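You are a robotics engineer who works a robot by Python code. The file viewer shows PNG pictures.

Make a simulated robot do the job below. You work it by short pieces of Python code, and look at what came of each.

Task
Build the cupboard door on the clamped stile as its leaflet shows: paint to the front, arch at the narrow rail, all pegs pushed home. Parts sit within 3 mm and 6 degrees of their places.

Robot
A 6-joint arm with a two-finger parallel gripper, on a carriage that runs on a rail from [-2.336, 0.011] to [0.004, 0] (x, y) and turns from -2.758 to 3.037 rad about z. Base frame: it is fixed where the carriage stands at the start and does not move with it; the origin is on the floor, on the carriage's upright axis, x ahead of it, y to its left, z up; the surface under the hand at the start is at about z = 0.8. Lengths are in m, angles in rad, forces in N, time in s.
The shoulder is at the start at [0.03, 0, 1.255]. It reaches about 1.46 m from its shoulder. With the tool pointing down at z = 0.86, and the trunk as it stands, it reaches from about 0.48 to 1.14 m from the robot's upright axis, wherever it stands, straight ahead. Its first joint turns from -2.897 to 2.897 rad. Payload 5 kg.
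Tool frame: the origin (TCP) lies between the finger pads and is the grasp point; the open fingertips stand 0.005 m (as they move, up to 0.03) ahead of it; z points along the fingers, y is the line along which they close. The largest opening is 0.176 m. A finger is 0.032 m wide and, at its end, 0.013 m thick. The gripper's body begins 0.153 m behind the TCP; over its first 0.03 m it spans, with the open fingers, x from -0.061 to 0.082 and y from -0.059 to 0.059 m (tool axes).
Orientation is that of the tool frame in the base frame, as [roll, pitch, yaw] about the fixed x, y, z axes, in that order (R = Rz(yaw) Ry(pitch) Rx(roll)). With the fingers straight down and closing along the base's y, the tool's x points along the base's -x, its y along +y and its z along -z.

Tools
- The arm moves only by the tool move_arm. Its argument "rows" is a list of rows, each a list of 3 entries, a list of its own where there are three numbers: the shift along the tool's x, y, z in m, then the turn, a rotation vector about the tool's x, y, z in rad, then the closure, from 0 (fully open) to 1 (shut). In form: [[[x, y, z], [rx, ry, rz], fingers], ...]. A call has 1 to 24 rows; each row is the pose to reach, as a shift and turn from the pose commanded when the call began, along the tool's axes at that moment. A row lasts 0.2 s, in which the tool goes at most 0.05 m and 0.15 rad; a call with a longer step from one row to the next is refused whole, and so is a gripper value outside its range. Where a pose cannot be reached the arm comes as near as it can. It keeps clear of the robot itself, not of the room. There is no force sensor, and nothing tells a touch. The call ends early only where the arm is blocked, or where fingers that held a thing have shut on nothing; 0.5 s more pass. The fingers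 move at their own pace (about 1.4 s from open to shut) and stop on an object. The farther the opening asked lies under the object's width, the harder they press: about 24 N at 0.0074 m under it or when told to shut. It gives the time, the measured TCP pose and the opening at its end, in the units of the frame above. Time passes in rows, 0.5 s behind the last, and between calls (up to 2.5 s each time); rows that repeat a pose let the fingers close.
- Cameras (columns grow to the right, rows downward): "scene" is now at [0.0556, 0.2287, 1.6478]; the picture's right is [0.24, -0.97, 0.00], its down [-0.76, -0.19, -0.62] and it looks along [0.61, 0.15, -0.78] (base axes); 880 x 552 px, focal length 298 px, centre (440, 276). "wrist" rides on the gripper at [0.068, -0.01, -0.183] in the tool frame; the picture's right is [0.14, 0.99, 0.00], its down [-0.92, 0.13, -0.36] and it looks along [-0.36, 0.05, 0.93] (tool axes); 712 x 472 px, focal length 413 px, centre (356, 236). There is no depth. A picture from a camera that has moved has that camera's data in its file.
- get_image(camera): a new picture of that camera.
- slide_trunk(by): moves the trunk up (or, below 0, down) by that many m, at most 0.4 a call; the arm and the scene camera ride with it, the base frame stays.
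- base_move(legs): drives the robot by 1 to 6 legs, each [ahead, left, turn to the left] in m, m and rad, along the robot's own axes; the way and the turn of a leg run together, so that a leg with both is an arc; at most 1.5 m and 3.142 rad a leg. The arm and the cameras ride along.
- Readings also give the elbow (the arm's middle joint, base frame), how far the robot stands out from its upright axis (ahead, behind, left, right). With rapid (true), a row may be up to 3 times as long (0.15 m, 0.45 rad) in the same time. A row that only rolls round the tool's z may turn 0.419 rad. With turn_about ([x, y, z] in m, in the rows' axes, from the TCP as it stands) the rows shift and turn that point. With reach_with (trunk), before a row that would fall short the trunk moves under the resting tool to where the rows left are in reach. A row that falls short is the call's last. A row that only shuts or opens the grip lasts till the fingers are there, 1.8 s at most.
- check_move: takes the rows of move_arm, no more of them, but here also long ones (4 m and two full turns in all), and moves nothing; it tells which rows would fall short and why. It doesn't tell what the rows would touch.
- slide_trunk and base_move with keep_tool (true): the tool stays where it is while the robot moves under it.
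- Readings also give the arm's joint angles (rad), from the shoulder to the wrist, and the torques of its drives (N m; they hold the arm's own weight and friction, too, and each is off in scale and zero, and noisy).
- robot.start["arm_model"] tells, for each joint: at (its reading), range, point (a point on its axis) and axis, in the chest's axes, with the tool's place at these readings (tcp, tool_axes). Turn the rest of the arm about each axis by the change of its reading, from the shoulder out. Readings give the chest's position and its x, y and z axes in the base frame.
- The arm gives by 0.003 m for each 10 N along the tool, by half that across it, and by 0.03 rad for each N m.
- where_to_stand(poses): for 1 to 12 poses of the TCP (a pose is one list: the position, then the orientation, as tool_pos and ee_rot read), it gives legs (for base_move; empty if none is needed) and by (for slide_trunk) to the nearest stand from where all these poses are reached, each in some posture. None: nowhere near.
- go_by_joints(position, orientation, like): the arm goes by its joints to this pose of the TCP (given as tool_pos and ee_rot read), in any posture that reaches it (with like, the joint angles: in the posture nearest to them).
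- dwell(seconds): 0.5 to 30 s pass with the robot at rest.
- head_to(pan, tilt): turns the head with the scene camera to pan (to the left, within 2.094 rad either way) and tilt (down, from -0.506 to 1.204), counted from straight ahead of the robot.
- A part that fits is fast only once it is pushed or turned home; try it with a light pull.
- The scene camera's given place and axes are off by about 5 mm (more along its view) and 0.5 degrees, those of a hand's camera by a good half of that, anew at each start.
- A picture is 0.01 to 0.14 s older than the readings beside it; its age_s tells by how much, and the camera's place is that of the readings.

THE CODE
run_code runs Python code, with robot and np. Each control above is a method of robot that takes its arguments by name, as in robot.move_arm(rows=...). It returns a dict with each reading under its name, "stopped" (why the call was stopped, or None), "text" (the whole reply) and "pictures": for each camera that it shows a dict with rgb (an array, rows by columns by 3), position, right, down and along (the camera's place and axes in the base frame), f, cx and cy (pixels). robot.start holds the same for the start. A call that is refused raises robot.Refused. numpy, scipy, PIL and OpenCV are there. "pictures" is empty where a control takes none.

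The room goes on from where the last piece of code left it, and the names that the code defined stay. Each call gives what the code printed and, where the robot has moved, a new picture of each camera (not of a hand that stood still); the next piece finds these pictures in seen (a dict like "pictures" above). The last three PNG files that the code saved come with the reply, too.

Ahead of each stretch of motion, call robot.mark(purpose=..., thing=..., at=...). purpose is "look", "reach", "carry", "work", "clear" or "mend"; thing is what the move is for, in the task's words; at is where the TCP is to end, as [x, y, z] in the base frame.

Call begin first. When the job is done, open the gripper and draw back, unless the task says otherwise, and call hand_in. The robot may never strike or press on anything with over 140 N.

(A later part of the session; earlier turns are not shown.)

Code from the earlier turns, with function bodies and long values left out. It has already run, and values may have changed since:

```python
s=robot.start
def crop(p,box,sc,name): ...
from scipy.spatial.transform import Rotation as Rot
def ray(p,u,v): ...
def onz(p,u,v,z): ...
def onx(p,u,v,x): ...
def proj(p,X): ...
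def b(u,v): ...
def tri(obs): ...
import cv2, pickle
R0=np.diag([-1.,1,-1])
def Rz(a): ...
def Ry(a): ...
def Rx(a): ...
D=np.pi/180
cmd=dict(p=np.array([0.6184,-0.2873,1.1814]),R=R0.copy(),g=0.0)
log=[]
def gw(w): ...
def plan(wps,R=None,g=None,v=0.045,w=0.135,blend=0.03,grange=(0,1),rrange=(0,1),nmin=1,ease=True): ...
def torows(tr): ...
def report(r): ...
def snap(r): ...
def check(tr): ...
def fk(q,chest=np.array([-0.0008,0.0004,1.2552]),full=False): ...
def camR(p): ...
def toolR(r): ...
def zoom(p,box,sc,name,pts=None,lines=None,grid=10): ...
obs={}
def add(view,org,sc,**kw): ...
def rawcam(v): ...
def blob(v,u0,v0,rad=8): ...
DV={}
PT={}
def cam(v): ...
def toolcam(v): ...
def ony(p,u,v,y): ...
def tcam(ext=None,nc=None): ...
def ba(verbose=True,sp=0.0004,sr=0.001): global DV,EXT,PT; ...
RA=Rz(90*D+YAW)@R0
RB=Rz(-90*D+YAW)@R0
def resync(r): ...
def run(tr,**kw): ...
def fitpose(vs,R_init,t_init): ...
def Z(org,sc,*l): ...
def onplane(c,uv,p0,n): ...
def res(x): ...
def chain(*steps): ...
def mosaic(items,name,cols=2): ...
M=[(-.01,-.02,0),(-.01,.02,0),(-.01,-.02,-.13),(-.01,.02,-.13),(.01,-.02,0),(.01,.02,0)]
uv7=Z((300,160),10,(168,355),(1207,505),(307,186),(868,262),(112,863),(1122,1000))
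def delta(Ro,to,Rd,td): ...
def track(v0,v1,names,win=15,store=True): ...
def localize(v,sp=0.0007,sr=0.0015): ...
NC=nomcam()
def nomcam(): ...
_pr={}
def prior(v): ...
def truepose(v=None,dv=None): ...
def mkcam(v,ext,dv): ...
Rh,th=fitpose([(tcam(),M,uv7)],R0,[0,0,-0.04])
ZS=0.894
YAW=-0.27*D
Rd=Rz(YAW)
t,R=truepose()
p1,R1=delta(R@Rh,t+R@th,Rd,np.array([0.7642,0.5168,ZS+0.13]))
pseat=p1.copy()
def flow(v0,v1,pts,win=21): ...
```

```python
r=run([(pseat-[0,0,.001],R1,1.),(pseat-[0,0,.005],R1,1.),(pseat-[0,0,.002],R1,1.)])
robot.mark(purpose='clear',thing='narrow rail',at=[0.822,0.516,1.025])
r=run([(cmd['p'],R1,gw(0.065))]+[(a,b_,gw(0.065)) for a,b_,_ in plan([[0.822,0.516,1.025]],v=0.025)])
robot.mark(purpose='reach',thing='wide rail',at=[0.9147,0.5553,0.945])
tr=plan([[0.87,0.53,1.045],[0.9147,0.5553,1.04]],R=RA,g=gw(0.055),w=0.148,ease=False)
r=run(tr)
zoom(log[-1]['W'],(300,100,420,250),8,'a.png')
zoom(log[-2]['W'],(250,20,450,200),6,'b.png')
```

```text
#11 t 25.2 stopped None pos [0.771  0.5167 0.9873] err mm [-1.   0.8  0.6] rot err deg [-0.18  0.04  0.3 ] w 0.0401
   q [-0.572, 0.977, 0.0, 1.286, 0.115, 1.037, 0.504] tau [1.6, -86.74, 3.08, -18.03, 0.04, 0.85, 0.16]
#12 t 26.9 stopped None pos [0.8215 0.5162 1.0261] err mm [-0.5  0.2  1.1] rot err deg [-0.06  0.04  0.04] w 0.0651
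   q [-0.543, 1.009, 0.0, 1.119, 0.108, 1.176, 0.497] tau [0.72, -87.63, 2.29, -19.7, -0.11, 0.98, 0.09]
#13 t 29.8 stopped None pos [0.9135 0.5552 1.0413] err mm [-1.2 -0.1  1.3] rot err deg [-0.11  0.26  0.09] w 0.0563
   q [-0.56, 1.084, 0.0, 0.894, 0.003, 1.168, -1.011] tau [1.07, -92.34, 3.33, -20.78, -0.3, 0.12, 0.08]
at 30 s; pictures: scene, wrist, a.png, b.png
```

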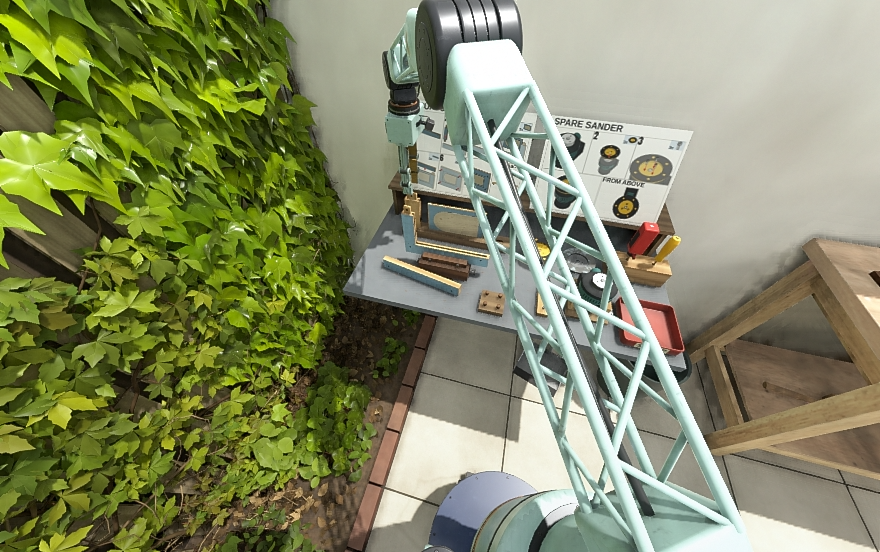

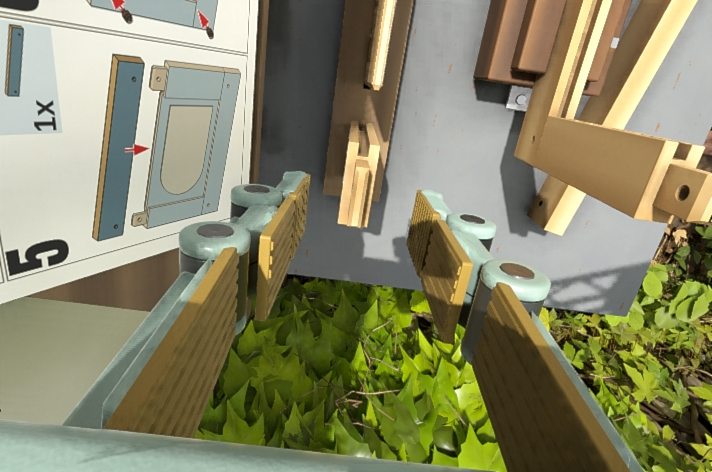

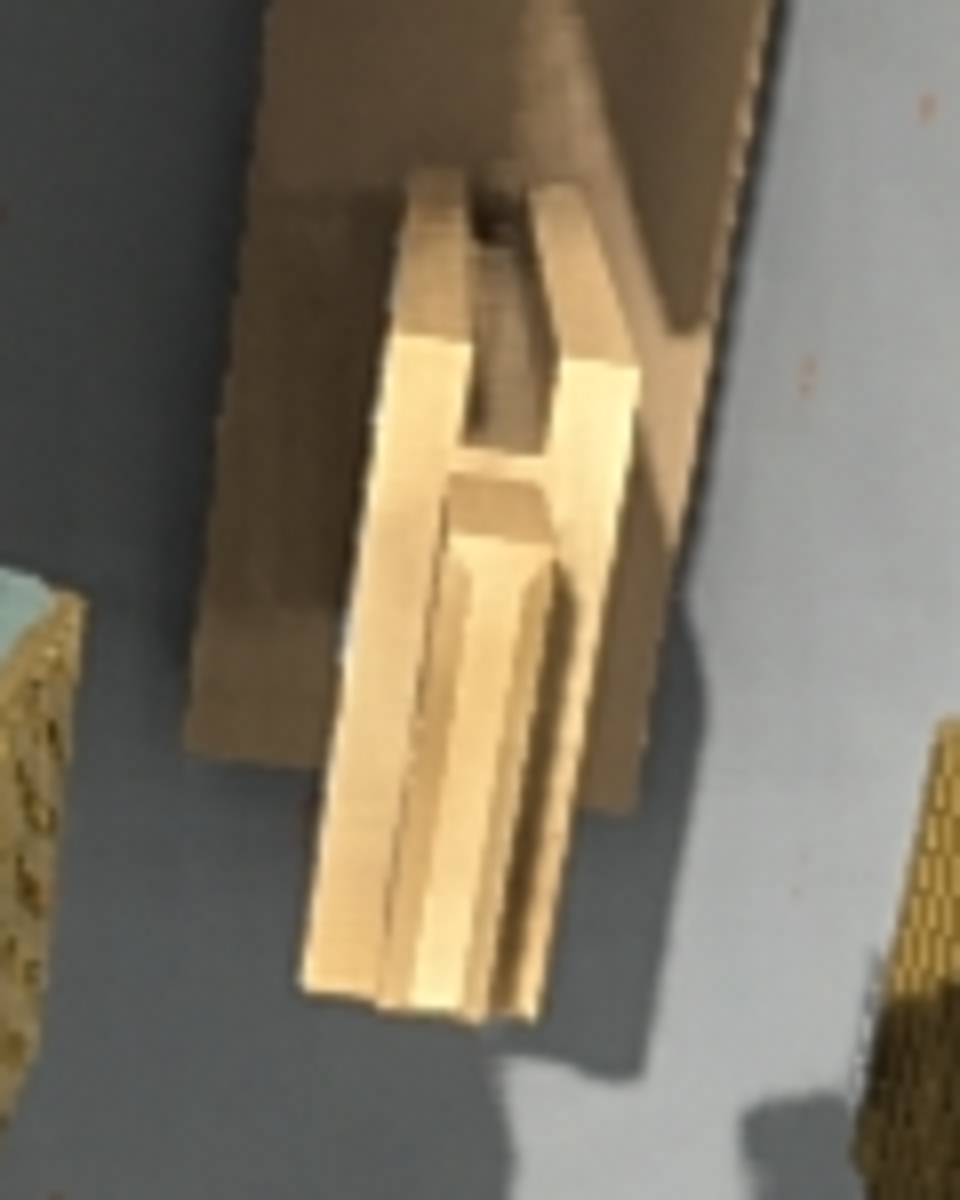

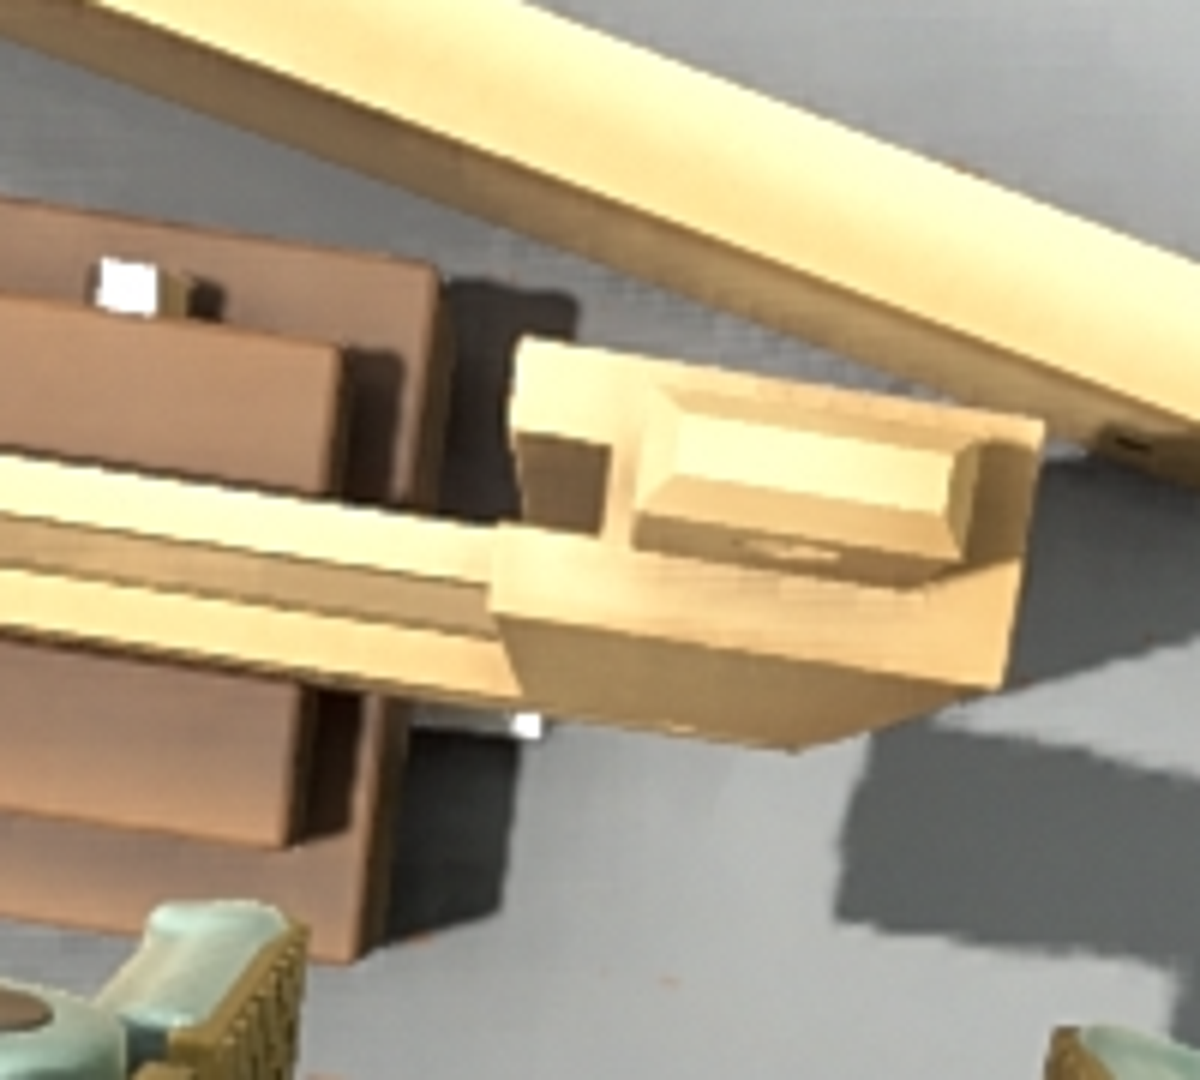

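```python
add(13,(300,100),8,wFR=(641,368),wBR=(390,333),wBL=(300,989),wFL=(536,1022),wbFR=(581,187))
add(12,(250,20),6,NFR=(520,336),NFL=(1046,420),NBR=(487,609),NBL=(1001,690))
zoom(cam(13),(500,100,712,245),6.5,'a.png',pts=[PT['lBL'],PT['lFL']])
crop(log[12]['W'],(0,0,712,472),2,'b.png')
```

```text
at 30 s; pictures: a.png, b.png
```

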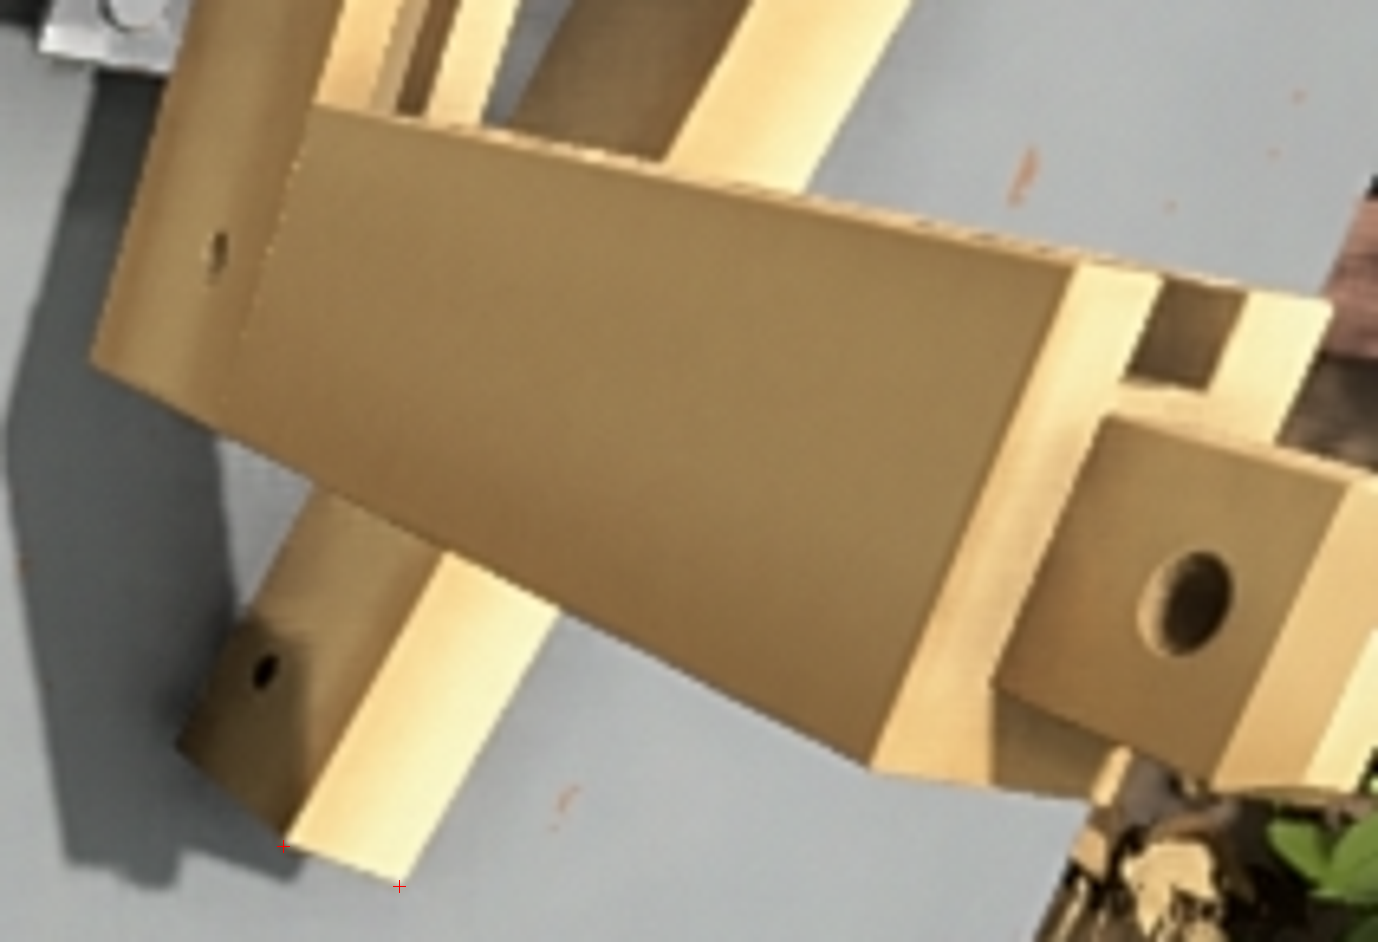

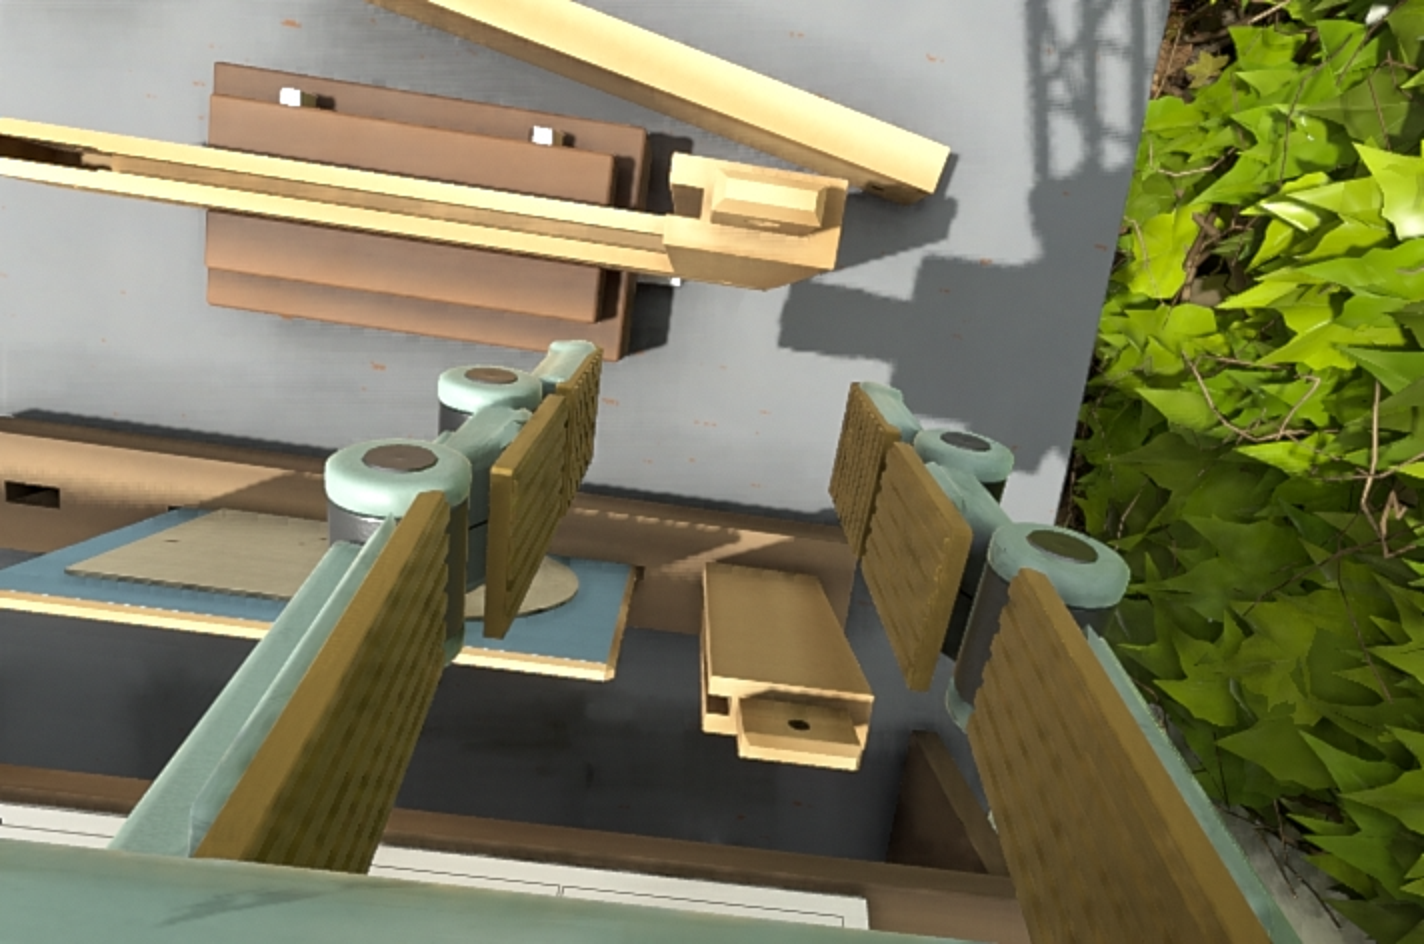

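```python
add(13,(500,100),6.5,NBR=(1078,262),NFR=(1335,301),NBL=(871,767),lBL=(285,841),lFL=(403,885),sbBL=(91,358),hbL=(217,257))
add(12,(250,20),6,sbBL=(798,750))
add(12,(0,0),2,lFL=(950,148),lBL=(933,193),wFR=(709,678),wFL=(874,696),wh=(798.5,724),wBR=(702,731),wbFR=(707,563),arcR=(64,572))
ba(['sB','sF','sb','N','w','l'],sp=0.0006,sr=0.001)
c=np.mean([PT[k] for k in('wFR','wBR','wBL','wFL')],0);print(c,truepose()[0]-cmd['p'])
```

```text
ext [-0.002   0.001  -0.0006 -0.0009 -0.0033 -0.0042  0.0003  0.0009  0.0001] sd [0.0003 0.0005 0.0007 0.0009 0.0007 0.0009 0.0005 0.0011 0.0002] cost 92.910451035986
7 [-0.0001 -0.0003 -0.0002  0.      0.0004  0.0003]
8 [-0.      0.0001 -0.0001 -0.0005 -0.      0.001 ]
12 [-0.0005  0.0003 -0.0001  0.0005  0.0005 -0.0007]
13 [ 0.0003 -0.0002 -0.0002  0.0009  0.     -0.0011]
sBR [0.7729 0.2366 0.8937] [0.3 0.3 0.7] [0.2, 0.2, 0.4, 0.2, 0.2, 0.0, 0.1, 0.3]
sFR [0.7528 0.2369 0.8937] [0.3 0.3 0.7] [0.7, 0.5, 0.2, 0.1, 0.3, 0.1, 0.1, 0.2]
sbBR [0.7728 0.2365 0.8507] [0.4 0.4 1. ] [0.1, 0.2, 0.4, 0.3]
sbFR [0.7532 0.2369 0.8489] [0.3 0.3 0.7] [0.5, 0.5, 0.1, 0.4, 0.2, 0.2]
lBR [0.6623 0.3093 0.8435] [0.4 0.4 0.8] [0.2, 0.2, 0.7, 0.2, 0.2]
lFR [0.6426 0.3134 0.8435] [0.4 0.4 0.8] [0.1, 0.1, 0.3, 0.1, 0.2]
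lbBR [0.6612 0.3105 0.7984] [2.  1.3 2.8] [0.1, 0.1]
wbFR [0.9047 0.5279 0.8337] [0.4 0.4 0.9] [0.1, 0.5, 0.1, 0.0, 0.7, 0.6]
wFR [0.9045 0.5273 0.9625] [0.4 0.3 0.8] [0.3, 0.3, 0.3, 0.2, 1.0]
wFL [0.9046 0.5824 0.9625] [0.4 0.4 0.8] [0.3, 0.1, 0.0, 0.3, 0.3]
wbFL [0.9043 0.5824 0.8339] [0.6 0.5 1. ] [0.3, 0.4]
wh [0.9102 0.5558 0.9779] [0.4 0.4 0.8] [0.3, 0.3, 0.3, 0.6]
wBR [0.9243 0.5272 0.9624] [0.4 0.3 0.9] [0.2, 0.4, 0.3]
wBL [0.9247 0.5822 0.963 ] [0.4 0.4 1. ] [0.1, 0.0]
sFL [0.7545 0.5366 0.8948] [0.4 0.4 1. ] [0.1, 0.2]
lBL [0.7222 0.6036 0.843 ] [0.4 0.5 1.1] [0.2, 0.3, 0.3, 0.1]
lFL [0.7032 0.6072 0.8442] [0.5 0.5 1.1] [0.2, 0.1, 0.2, 0.1]
NFR [0.7533 0.4969 1.0223] [0.5 0.3 1. ] [0.1, 0.1]
NBR [0.7733 0.4969 1.0221] [0.4 0.3 1. ] [0.0, 0.0]
NBL [0.7739 0.5368 1.0227] [0.4 0.4 1. ] [0.3, 0.3]
sbBL [0.7734 0.5363 0.8474] [0.5 0.4 1.5] [0.4, 0.4]
[0.9145 0.5548 0.9626] [-0.0007  0.0005  0.0011]
at 30 s; pictures: none, as the robot has not moved
```

```python
tgt=np.array([0.9150,0.5544,0.942])
robot.mark(purpose='reach',thing='wide rail',at=tgt.tolist())
r=run(plan([tgt],R=RA,g=gw(0.036),v=0.025)+[(tgt,RA,1.0)])
robot.mark(purpose='carry',thing='wide rail',at=[0.763,0.2643,1.003])
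r=run(plan([tgt+[0,0,0.045]],v=0.009))
m=mosaic([(log[-2]['W'],(320,130,410,330),6),(log[-1]['W'],(320,130,410,330),6)],'a.png')
```

```text
#14 t 31.6 stopped None pos [0.9132 0.5548 0.9427] err mm [-1.8  0.4  0.7] rot err deg [-0.17  0.32  0.21] w 0.02
   q [-0.56, 1.166, 0.0, 0.927, 0.0, 1.056, -1.009] tau [1.47, -93.14, 3.67, -20.33, -0.36, 0.07, 0.16]
#15 t 33.4 stopped None pos [0.9136 0.5544 0.9875] err mm [-1.4  0.   0.5] rot err deg [-0.17  0.32  0.21] w 0.02
   q [-0.56, 1.126, 0.0, 0.915, 0.0, 1.107, -1.009] tau [0.89, -94.0, 2.55, -20.47, -0.13, 0.29, 0.12]
at 33 s; pictures: scene, wrist, a.png
```

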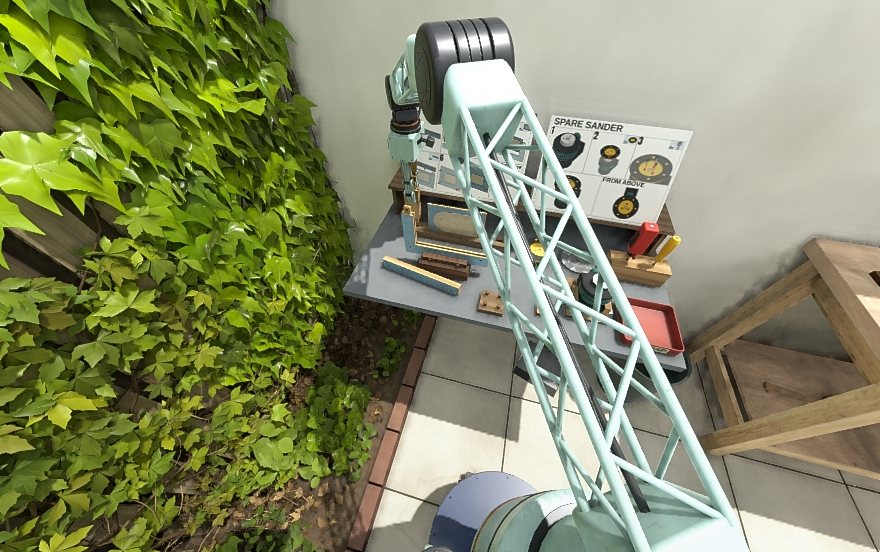

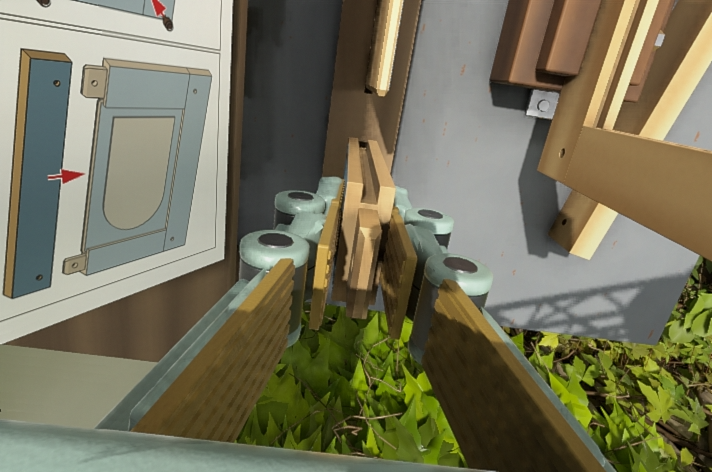

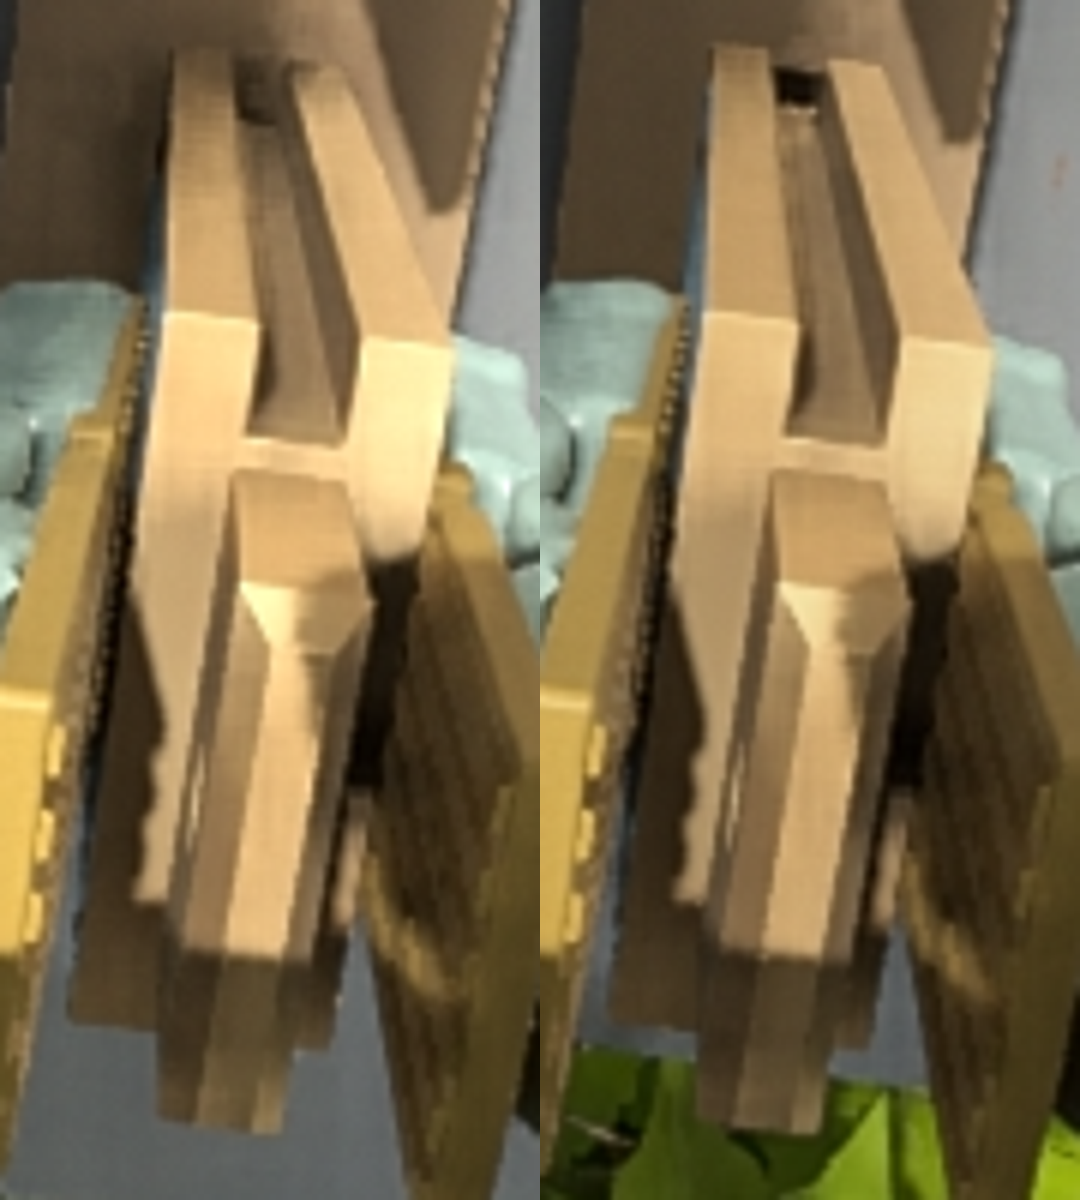

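```python
tr=plan([[0.845,0.548,1.035],[0.835,0.40,1.06],[0.7635,0.2638,1.062],[0.7635,0.2638,1.041]],R=np.array([0,0,-np.pi]),v=0.025,w=0.149,blend=0.04,rrange=(0.04,0.96),ease=False)
check(tr)
r=run(tr)
zoom(log[-1]['W'],(310,110,420,330),6,'a.png')
```

```text
23 rows; every row is in reach
#16 t 38.4 stopped None pos [0.7621 0.2638 1.0408] err mm [-1.4  0.  -0.2] rot err deg [-0.23  0.21  0.12] w 0.02
   q [-0.346, 0.709, 0.0, 1.775, -0.002, 0.661, 1.92] tau [1.98, -69.33, 3.05, -16.19, -0.2, 0.38, 0.06]
at 38 s; pictures: scene, wrist, a.png
```

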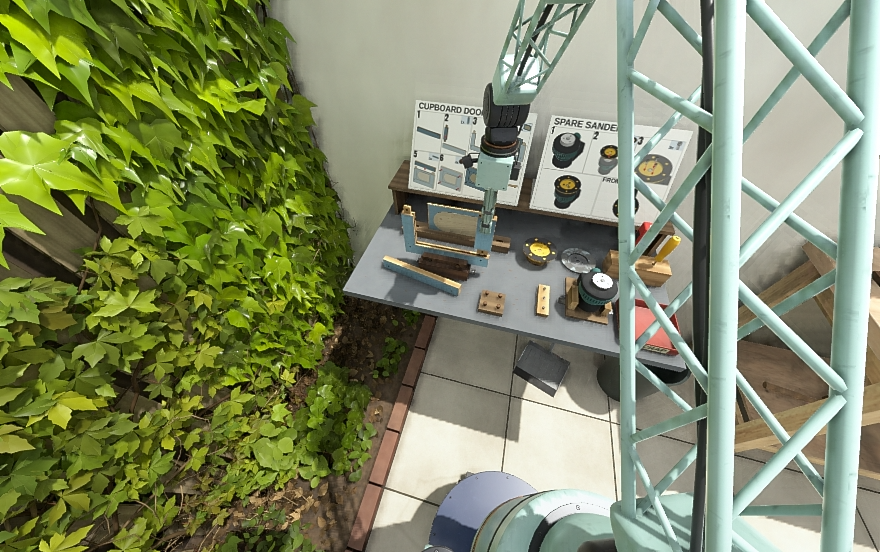

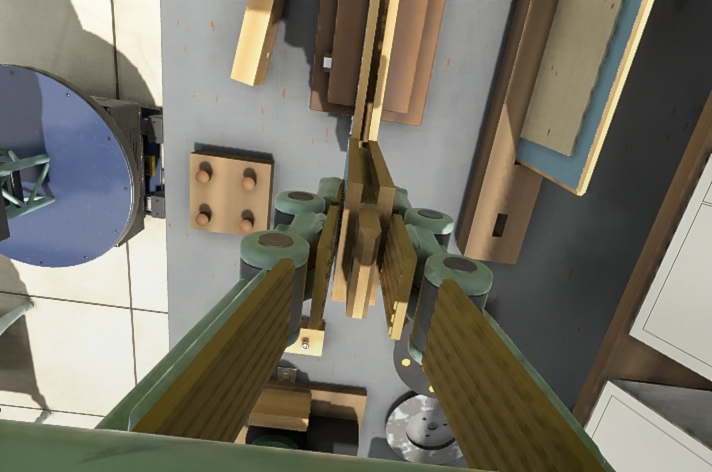

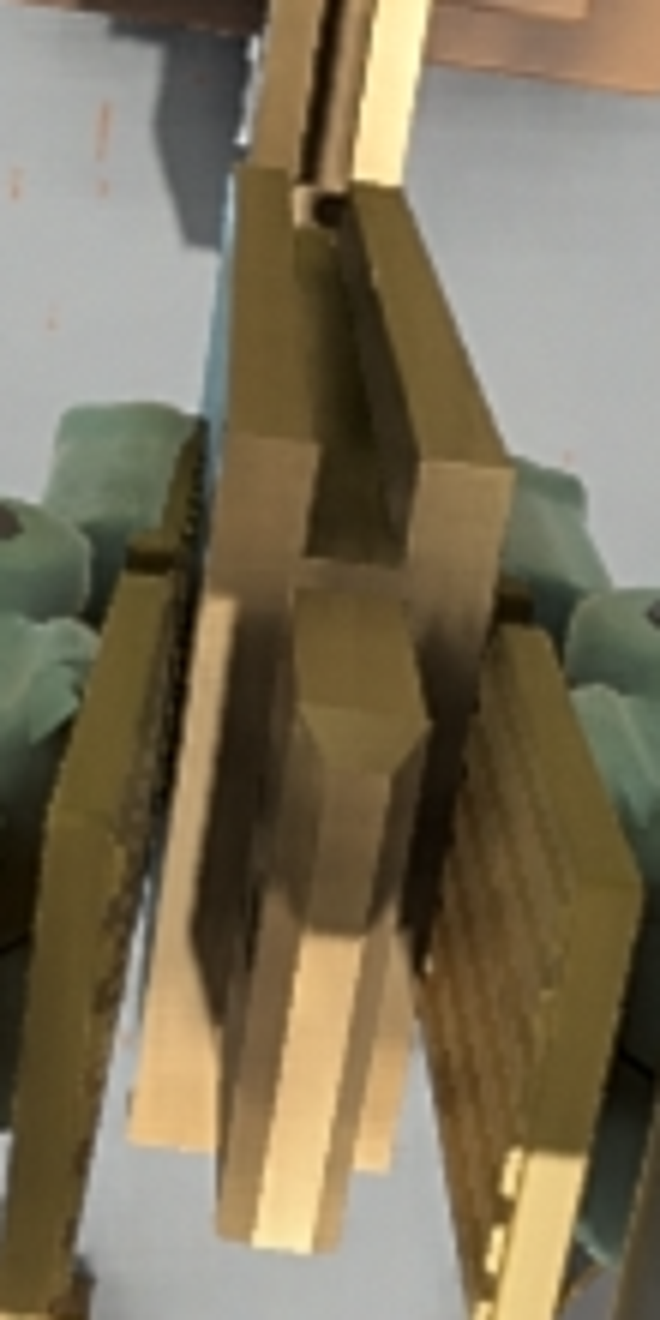

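```python
c16=cam(16)
m=mosaic([(c16,(182,142,282,242),6.5),(c16,(220,50,285,115),10),(c16,(450,200,530,280),8),(c16,(550,135,615,200),10)],'a.png')
Mw=[(-.01,.0275,0),(.01,.0275,0),(-.01,.0275,-.129),(.01,.0275,-.129),(-.01,-.0275,0),(.01,-.0275,0)]
uvw=Z((310,110),6,(228,430),(516,469),(238,166),(402,188),(129,1140),(387,1172))
Rh,th=fitpose([(tcam(),Mw,uvw)],RB.T,[0,0,-0.02]);print(Rot.from_matrix(RB@Rh).as_rotvec()/D,th)
t,R=truepose();print('tip',t+R@(th+Rh@[0,0,-.159]),Rot.from_matrix(R@Rh).as_rotvec()/D)
```

```text
res [-0.4  0.   0.3  0.2 -0.5 -0.2  0.5  0.3 -0.3 -0.1  0.4 -0.2] sd [0.0013 0.0013 0.0022 0.0001 0.0001 0.0004]
[-0.2716  0.8302 -0.2802] [-0.0004  0.001  -0.0197]
tip [0.7599 0.2624 0.902 ] [-0.4225  1.0381 -0.2157]
at 38 s; pictures: a.png
```

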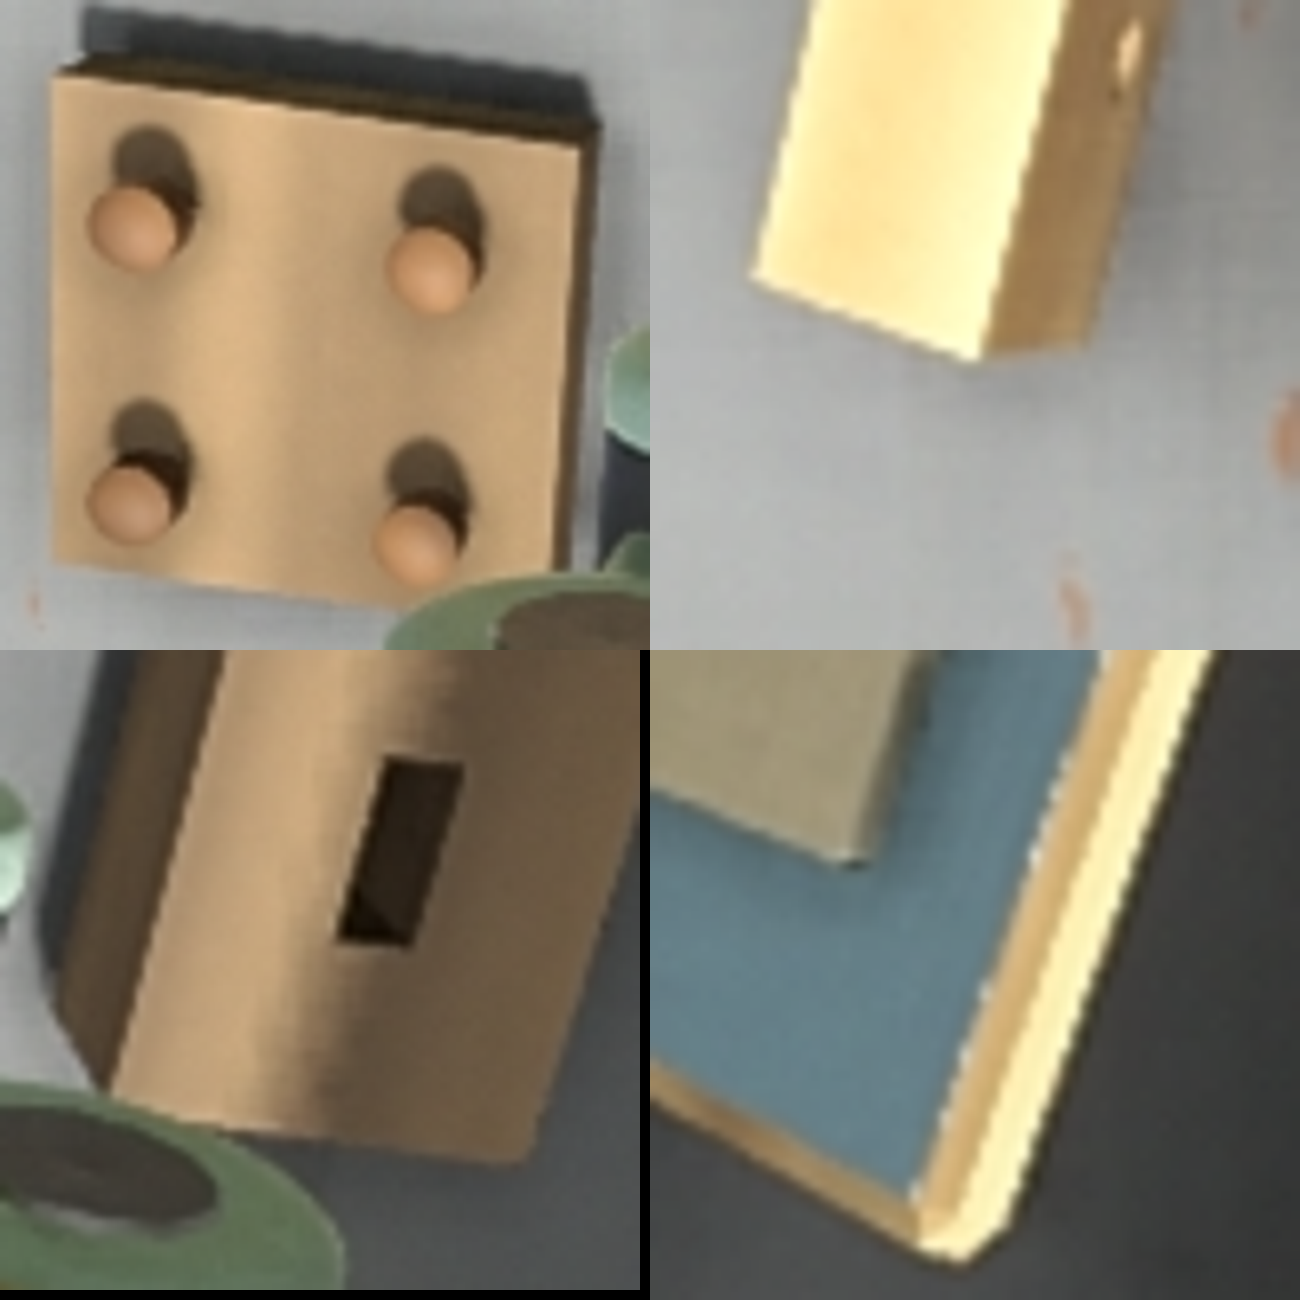

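```python
add(16,*m[0],bkFL=(50,73),bkBL=(580,150),bkFR=(54,560),pFL=(133,229),pBL=(431,271),pFR=(129,505),pBR=(416,546))
add(16,*m[1],lFR=(751,275),lBR=(977,363),lbBR=(1086,345))
add(16,*m[2],rkBR=(523,1166))
add(16,*m[3],panR=(913,1205),arcR=(843,862))
ba(['sB','sF','sb','N','p','bk'],sp=0.0006,sr=0.001)
Rh,th=fitpose([(tcam(),Mw,uvw)],RB.T,[0,0,-0.02]);print(Rot.from_matrix(RB@Rh).as_rotvec()/D,th)
t,R=truepose();print('tip',t+R@(th+Rh@[0,0,-.159]),Rot.from_matrix(R@Rh).as_rotvec()/D)
SR=(PT['sBR']+PT['sFR'])/2;print(SR)
p1,R1=delta(R@Rh,t+R@th,Rd,SR+Rd@[0,0.0275,0.159+0.002]);print(p1-cmd['p'])
r=run(plan([p1],R=R1,v=0.004))
zoom(log[-1]['W'],(310,110,420,330),6,'a.png')
track(16,17,['bkFL','bkBL','bkFR','pFL','pBL','lFR','lBR','rkBR','panR','arcR']);localize(17)
t,R=truepose();print('tip',t+R@(th+Rh@[0,0,-.159]),Rot.from_matrix(R@Rh).as_rotvec()/D)
```

```text
ext [-0.002   0.0011 -0.0007 -0.0006 -0.0032 -0.0039  0.0003  0.0008  0.0001] sd [0.0003 0.0004 0.0007 0.0008 0.0007 0.0009 0.0005 0.001  0.0002] cost 100.83692222050087
8 [-0.0001  0.0001 -0.0001 -0.0005  0.      0.0009]
12 [-0.0006  0.0003 -0.0002  0.0005  0.0005 -0.0009]
13 [ 0.0003 -0.0001 -0.0003  0.0011  0.     -0.0013]
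16 [ 0.0007  0.      0.0002  0.0002 -0.0003 -0.0001]
sBR [0.7727 0.2366 0.8938] [0.3 0.3 0.7] [0.2, 0.2, 0.4, 0.2, 0.1, 0.0, 0.1, 0.3]
sFR [0.7526 0.2369 0.8938] [0.3 0.3 0.7] [0.7, 0.5, 0.2, 0.1, 0.3, 0.1, 0.1, 0.2]
sbBR [0.7726 0.2365 0.8508] [0.4 0.4 1. ] [0.1, 0.2, 0.4, 0.3]
sbFR [0.753  0.2369 0.849 ] [0.3 0.3 0.7] [0.5, 0.5, 0.1, 0.4, 0.2, 0.2]
pBR [0.6596 0.1751 0.8345] [0.4 0.4 0.8] [0.1, 0.3, 0.5, 0.1, 0.1]
pFR [0.6156 0.1754 0.8344] [0.5 0.4 0.9] [0.2, 0.3, 0.2, 0.2]
pBL [0.66   0.2193 0.8345] [0.4 0.3 0.9] [0.3, 0.0, 0.5, 0.2]
pFL [0.6161 0.2196 0.8349] [0.4 0.4 0.9] [0.3, 0.3, 0.4, 0.2]
bkBR [0.6773 0.1575 0.8183] [0.4 0.4 0.9] [0.1, 0.2, 0.2, 0.2]
bkFR [0.5976 0.1576 0.8182] [0.4 0.4 0.8] [0.2, 0.2, 0.1, 0.4, 0.2]
bkBL [0.6778 0.237  0.8193] [0.4 0.3 0.9] [0.2, 0.0, 0.6, 0.3]
bkFL [0.5978 0.2374 0.8191] [0.5 0.4 0.9] [0.3, 0.3, 0.2, 0.2]
panR [0.9074 0.28   0.9536] [0.4 0.3 0.8] [0.1, 0.2, 0.2]
sFL [0.7544 0.5367 0.8948] [0.4 0.4 1. ] [0.1, 0.2]
NFR [0.7532 0.497  1.0224] [0.4 0.3 1. ] [0.1, 0.1]
NBR [0.7732 0.4969 1.0222] [0.4 0.3 1. ] [0.0, 0.0]
NBL [0.7738 0.5368 1.0228] [0.4 0.4 1. ] [0.2, 0.3]
sbBL [0.7733 0.5364 0.8475] [0.4 0.4 1.5] [0.4, 0.4]
res [-0.4  0.   0.3  0.2 -0.5 -0.2  0.5  0.3 -0.3 -0.1  0.4 -0.2] sd [0.0013 0.0013 0.0022 0.0001 0.0001 0.0004]
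[-0.2544  0.8235 -0.2897] [-0.0004  0.001  -0.0198]
tip [0.7607 0.2625 0.9023] [-0.3941  1.0161 -0.2289]
[0.7627 0.2367 0.8938]
[-0.0004  0.0007 -0.0065]
#17 t 39.3 stopped None pos [0.7632 0.2653 1.035 ] err mm [0.1 0.8 0.5] rot err deg [-0.34  0.07  0.21] w 0.02
   q [-0.349, 0.709, 0.0, 1.792, -0.005, 0.623, 1.927] tau [1.37, -71.22, 2.4, -16.21, -0.24, 0.25, 0.08]
bkFL [-0.14 -0.1 ] [1] [11.]
bkBL [0.44 0.4 ] [1] [9.4]
bkFR [ 5.67 10.96] [1] [6.8]
pFL [-0.1   0.18] [1] [10.3]
pBL [0.1  0.28] [1] [10.8]
lFR [ 0.62 -0.45] [1] [12.8]
lBR [ 0.  -0.2] [1] [11.1]
rkBR [-0.33 -0.08] [1] [5.4]
panR [0.06 0.38] [1] [13.2]
arcR [-1.08 -0.43] [1] [9.5]
dv [ 0.0002  0.      0.0007  0.0009  0.0001 -0.0013] res px [  0.1  -0.2  -0.   -0.1   0.3   0.1  -0.    0.6  -5.4 -10.8  -0.4  -0.2   0.3   0.4   0.3   0.1]
tip [0.7634 0.2646 0.8965] [-0.1229 -0.0901 -0.3145]
at 39 s; pictures: scene, wrist, a.png
```

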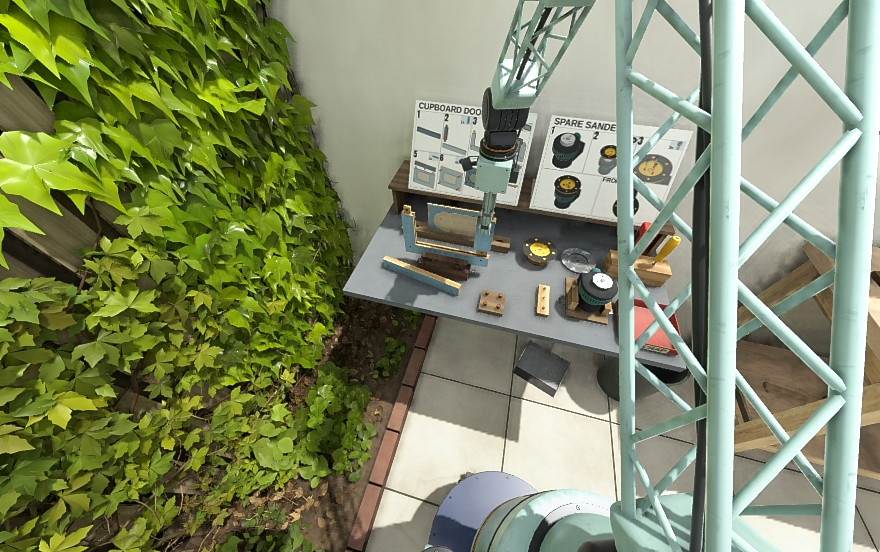

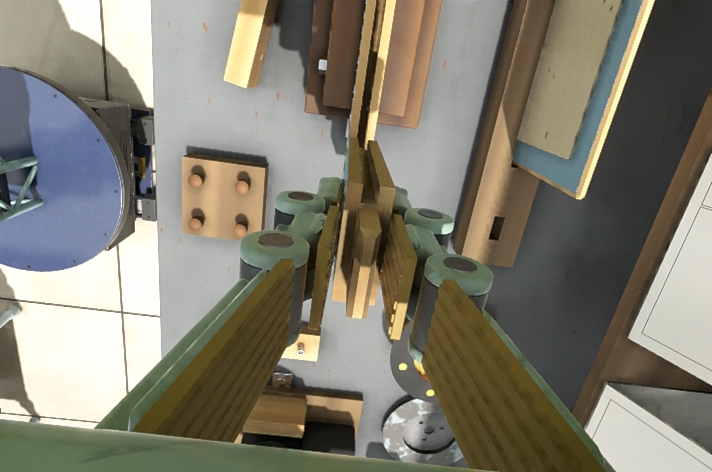

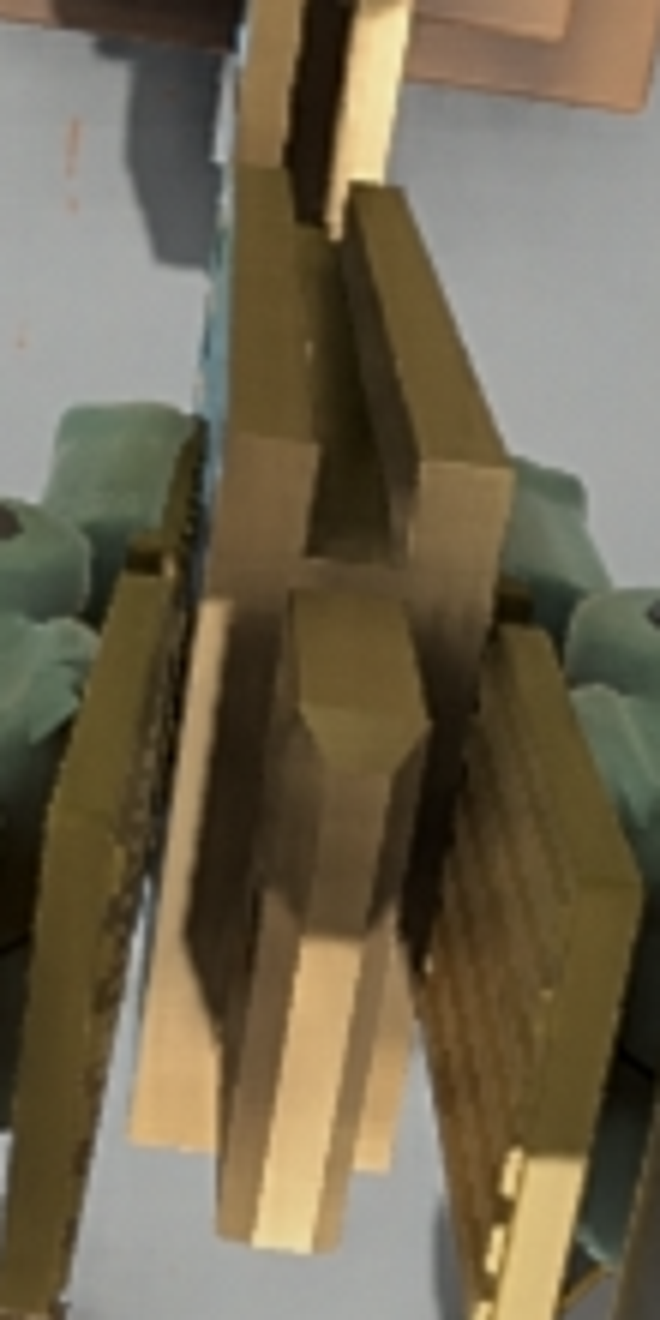

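```python
for n in obs: obs[n].pop(17,None)
pseat,R1=delta(R@Rh,t+R@th,Rd,SR+Rd@[0,0.0275,0.129])
robot.mark(purpose='work',thing='wide rail',at=pseat.tolist())
r=run(plan([pseat+[0,0,.028],pseat-[0,0,.006]],R=R1,v=0.006,rrange=(0,.2),blend=0.001))
zoom(log[-1]['W'],(310,110,420,330),6,'a.png')
t,R=truepose();print('shoulder',t+R@(th+Rh@[0,0,-.129]))
```

```text
#18 t 41.1 stopped None pos [0.762  0.2635 1.0027] err mm [-0.8 -0.4  6.8] rot err deg [ 0.17  0.15 -0.  ] w 0.02
   q [-0.344, 0.747, 0.0, 1.806, 0.01, 0.572, 1.908] tau [0.73, -57.82, 2.26, -10.18, -0.2, 0.63, 0.14]
shoulder [0.7612 0.2648 0.8939]
at 41 s; pictures: scene, wrist, a.png
```

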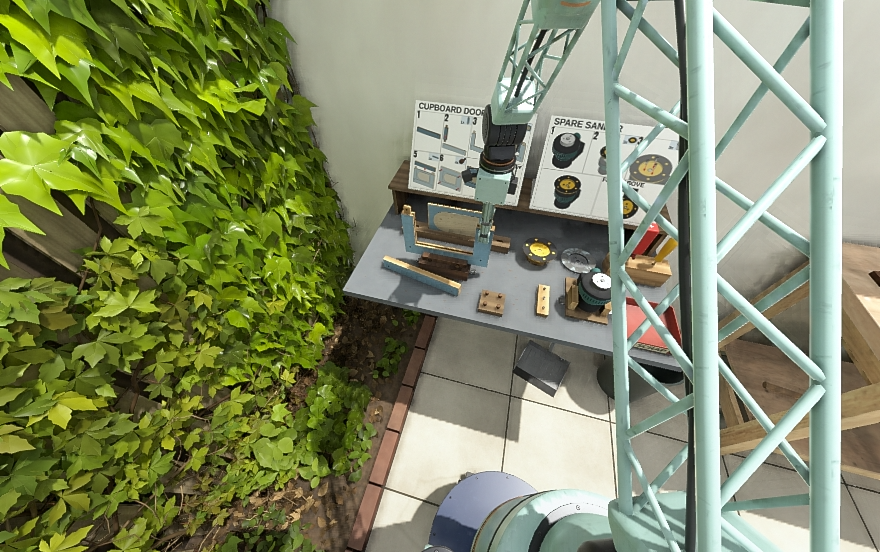

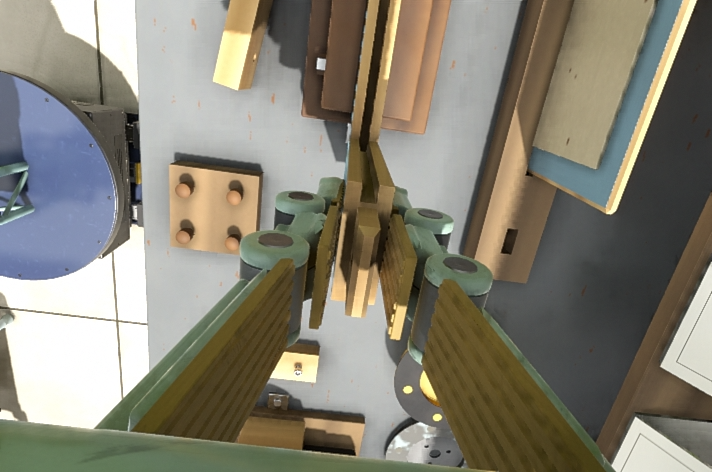

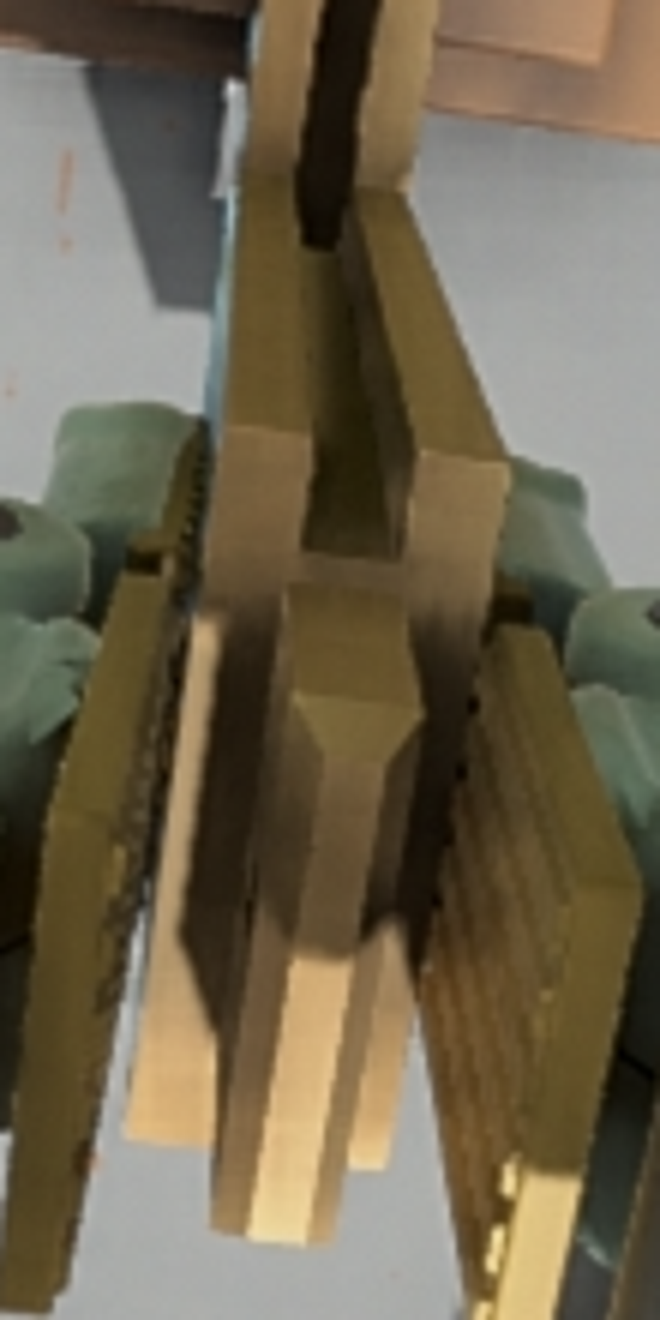

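```python
print(onx(cam(6),607,287,0.91),onx(cam(7),296,381,0.908))
robot.mark(purpose='clear',thing='wide rail',at=[0.764,0.33,1.02])
rows=[(pseat-[0,0,.001],R1,1.0),(pseat-[0,0,.001],R1,gw(0.045))]
r=robot.move_arm(rows=torows(rows));cmd.update(p=rows[-1][0],g=rows[-1][2]);print(r['stopped'],r['grip_width'])
assert r['grip_width']>0.035
robot.mark(purpose='reach',thing='panel',at=[0.912,0.3875,0.949])
tr=plan([[0.764,0.36,1.03],[0.9125,0.3875,1.025],[0.9125,0.3875,1.005]],R=RB,v=0.035,blend=0.035,rrange=(0.3,1))
r=run(tr)
crop(log[-1]['W'],(0,0,712,472),2,'a.png')
```

```text
[0.91   0.4955 0.8332] [0.908  0.4916 0.9554]
None 0.0451
#19 t 44.3 stopped None pos [0.9115 0.3862 1.005 ] err mm [-1.  -1.3  0. ] rot err deg [-0.17  0.44  0.12] w 0.0451
   q [-0.414, 0.972, 0.0, 1.241, 0.0, 0.937, 1.988] tau [0.53, -85.56, 3.41, -19.58, -0.32, 0.59, 0.14]
at 44 s; pictures: scene, wrist, a.png
```

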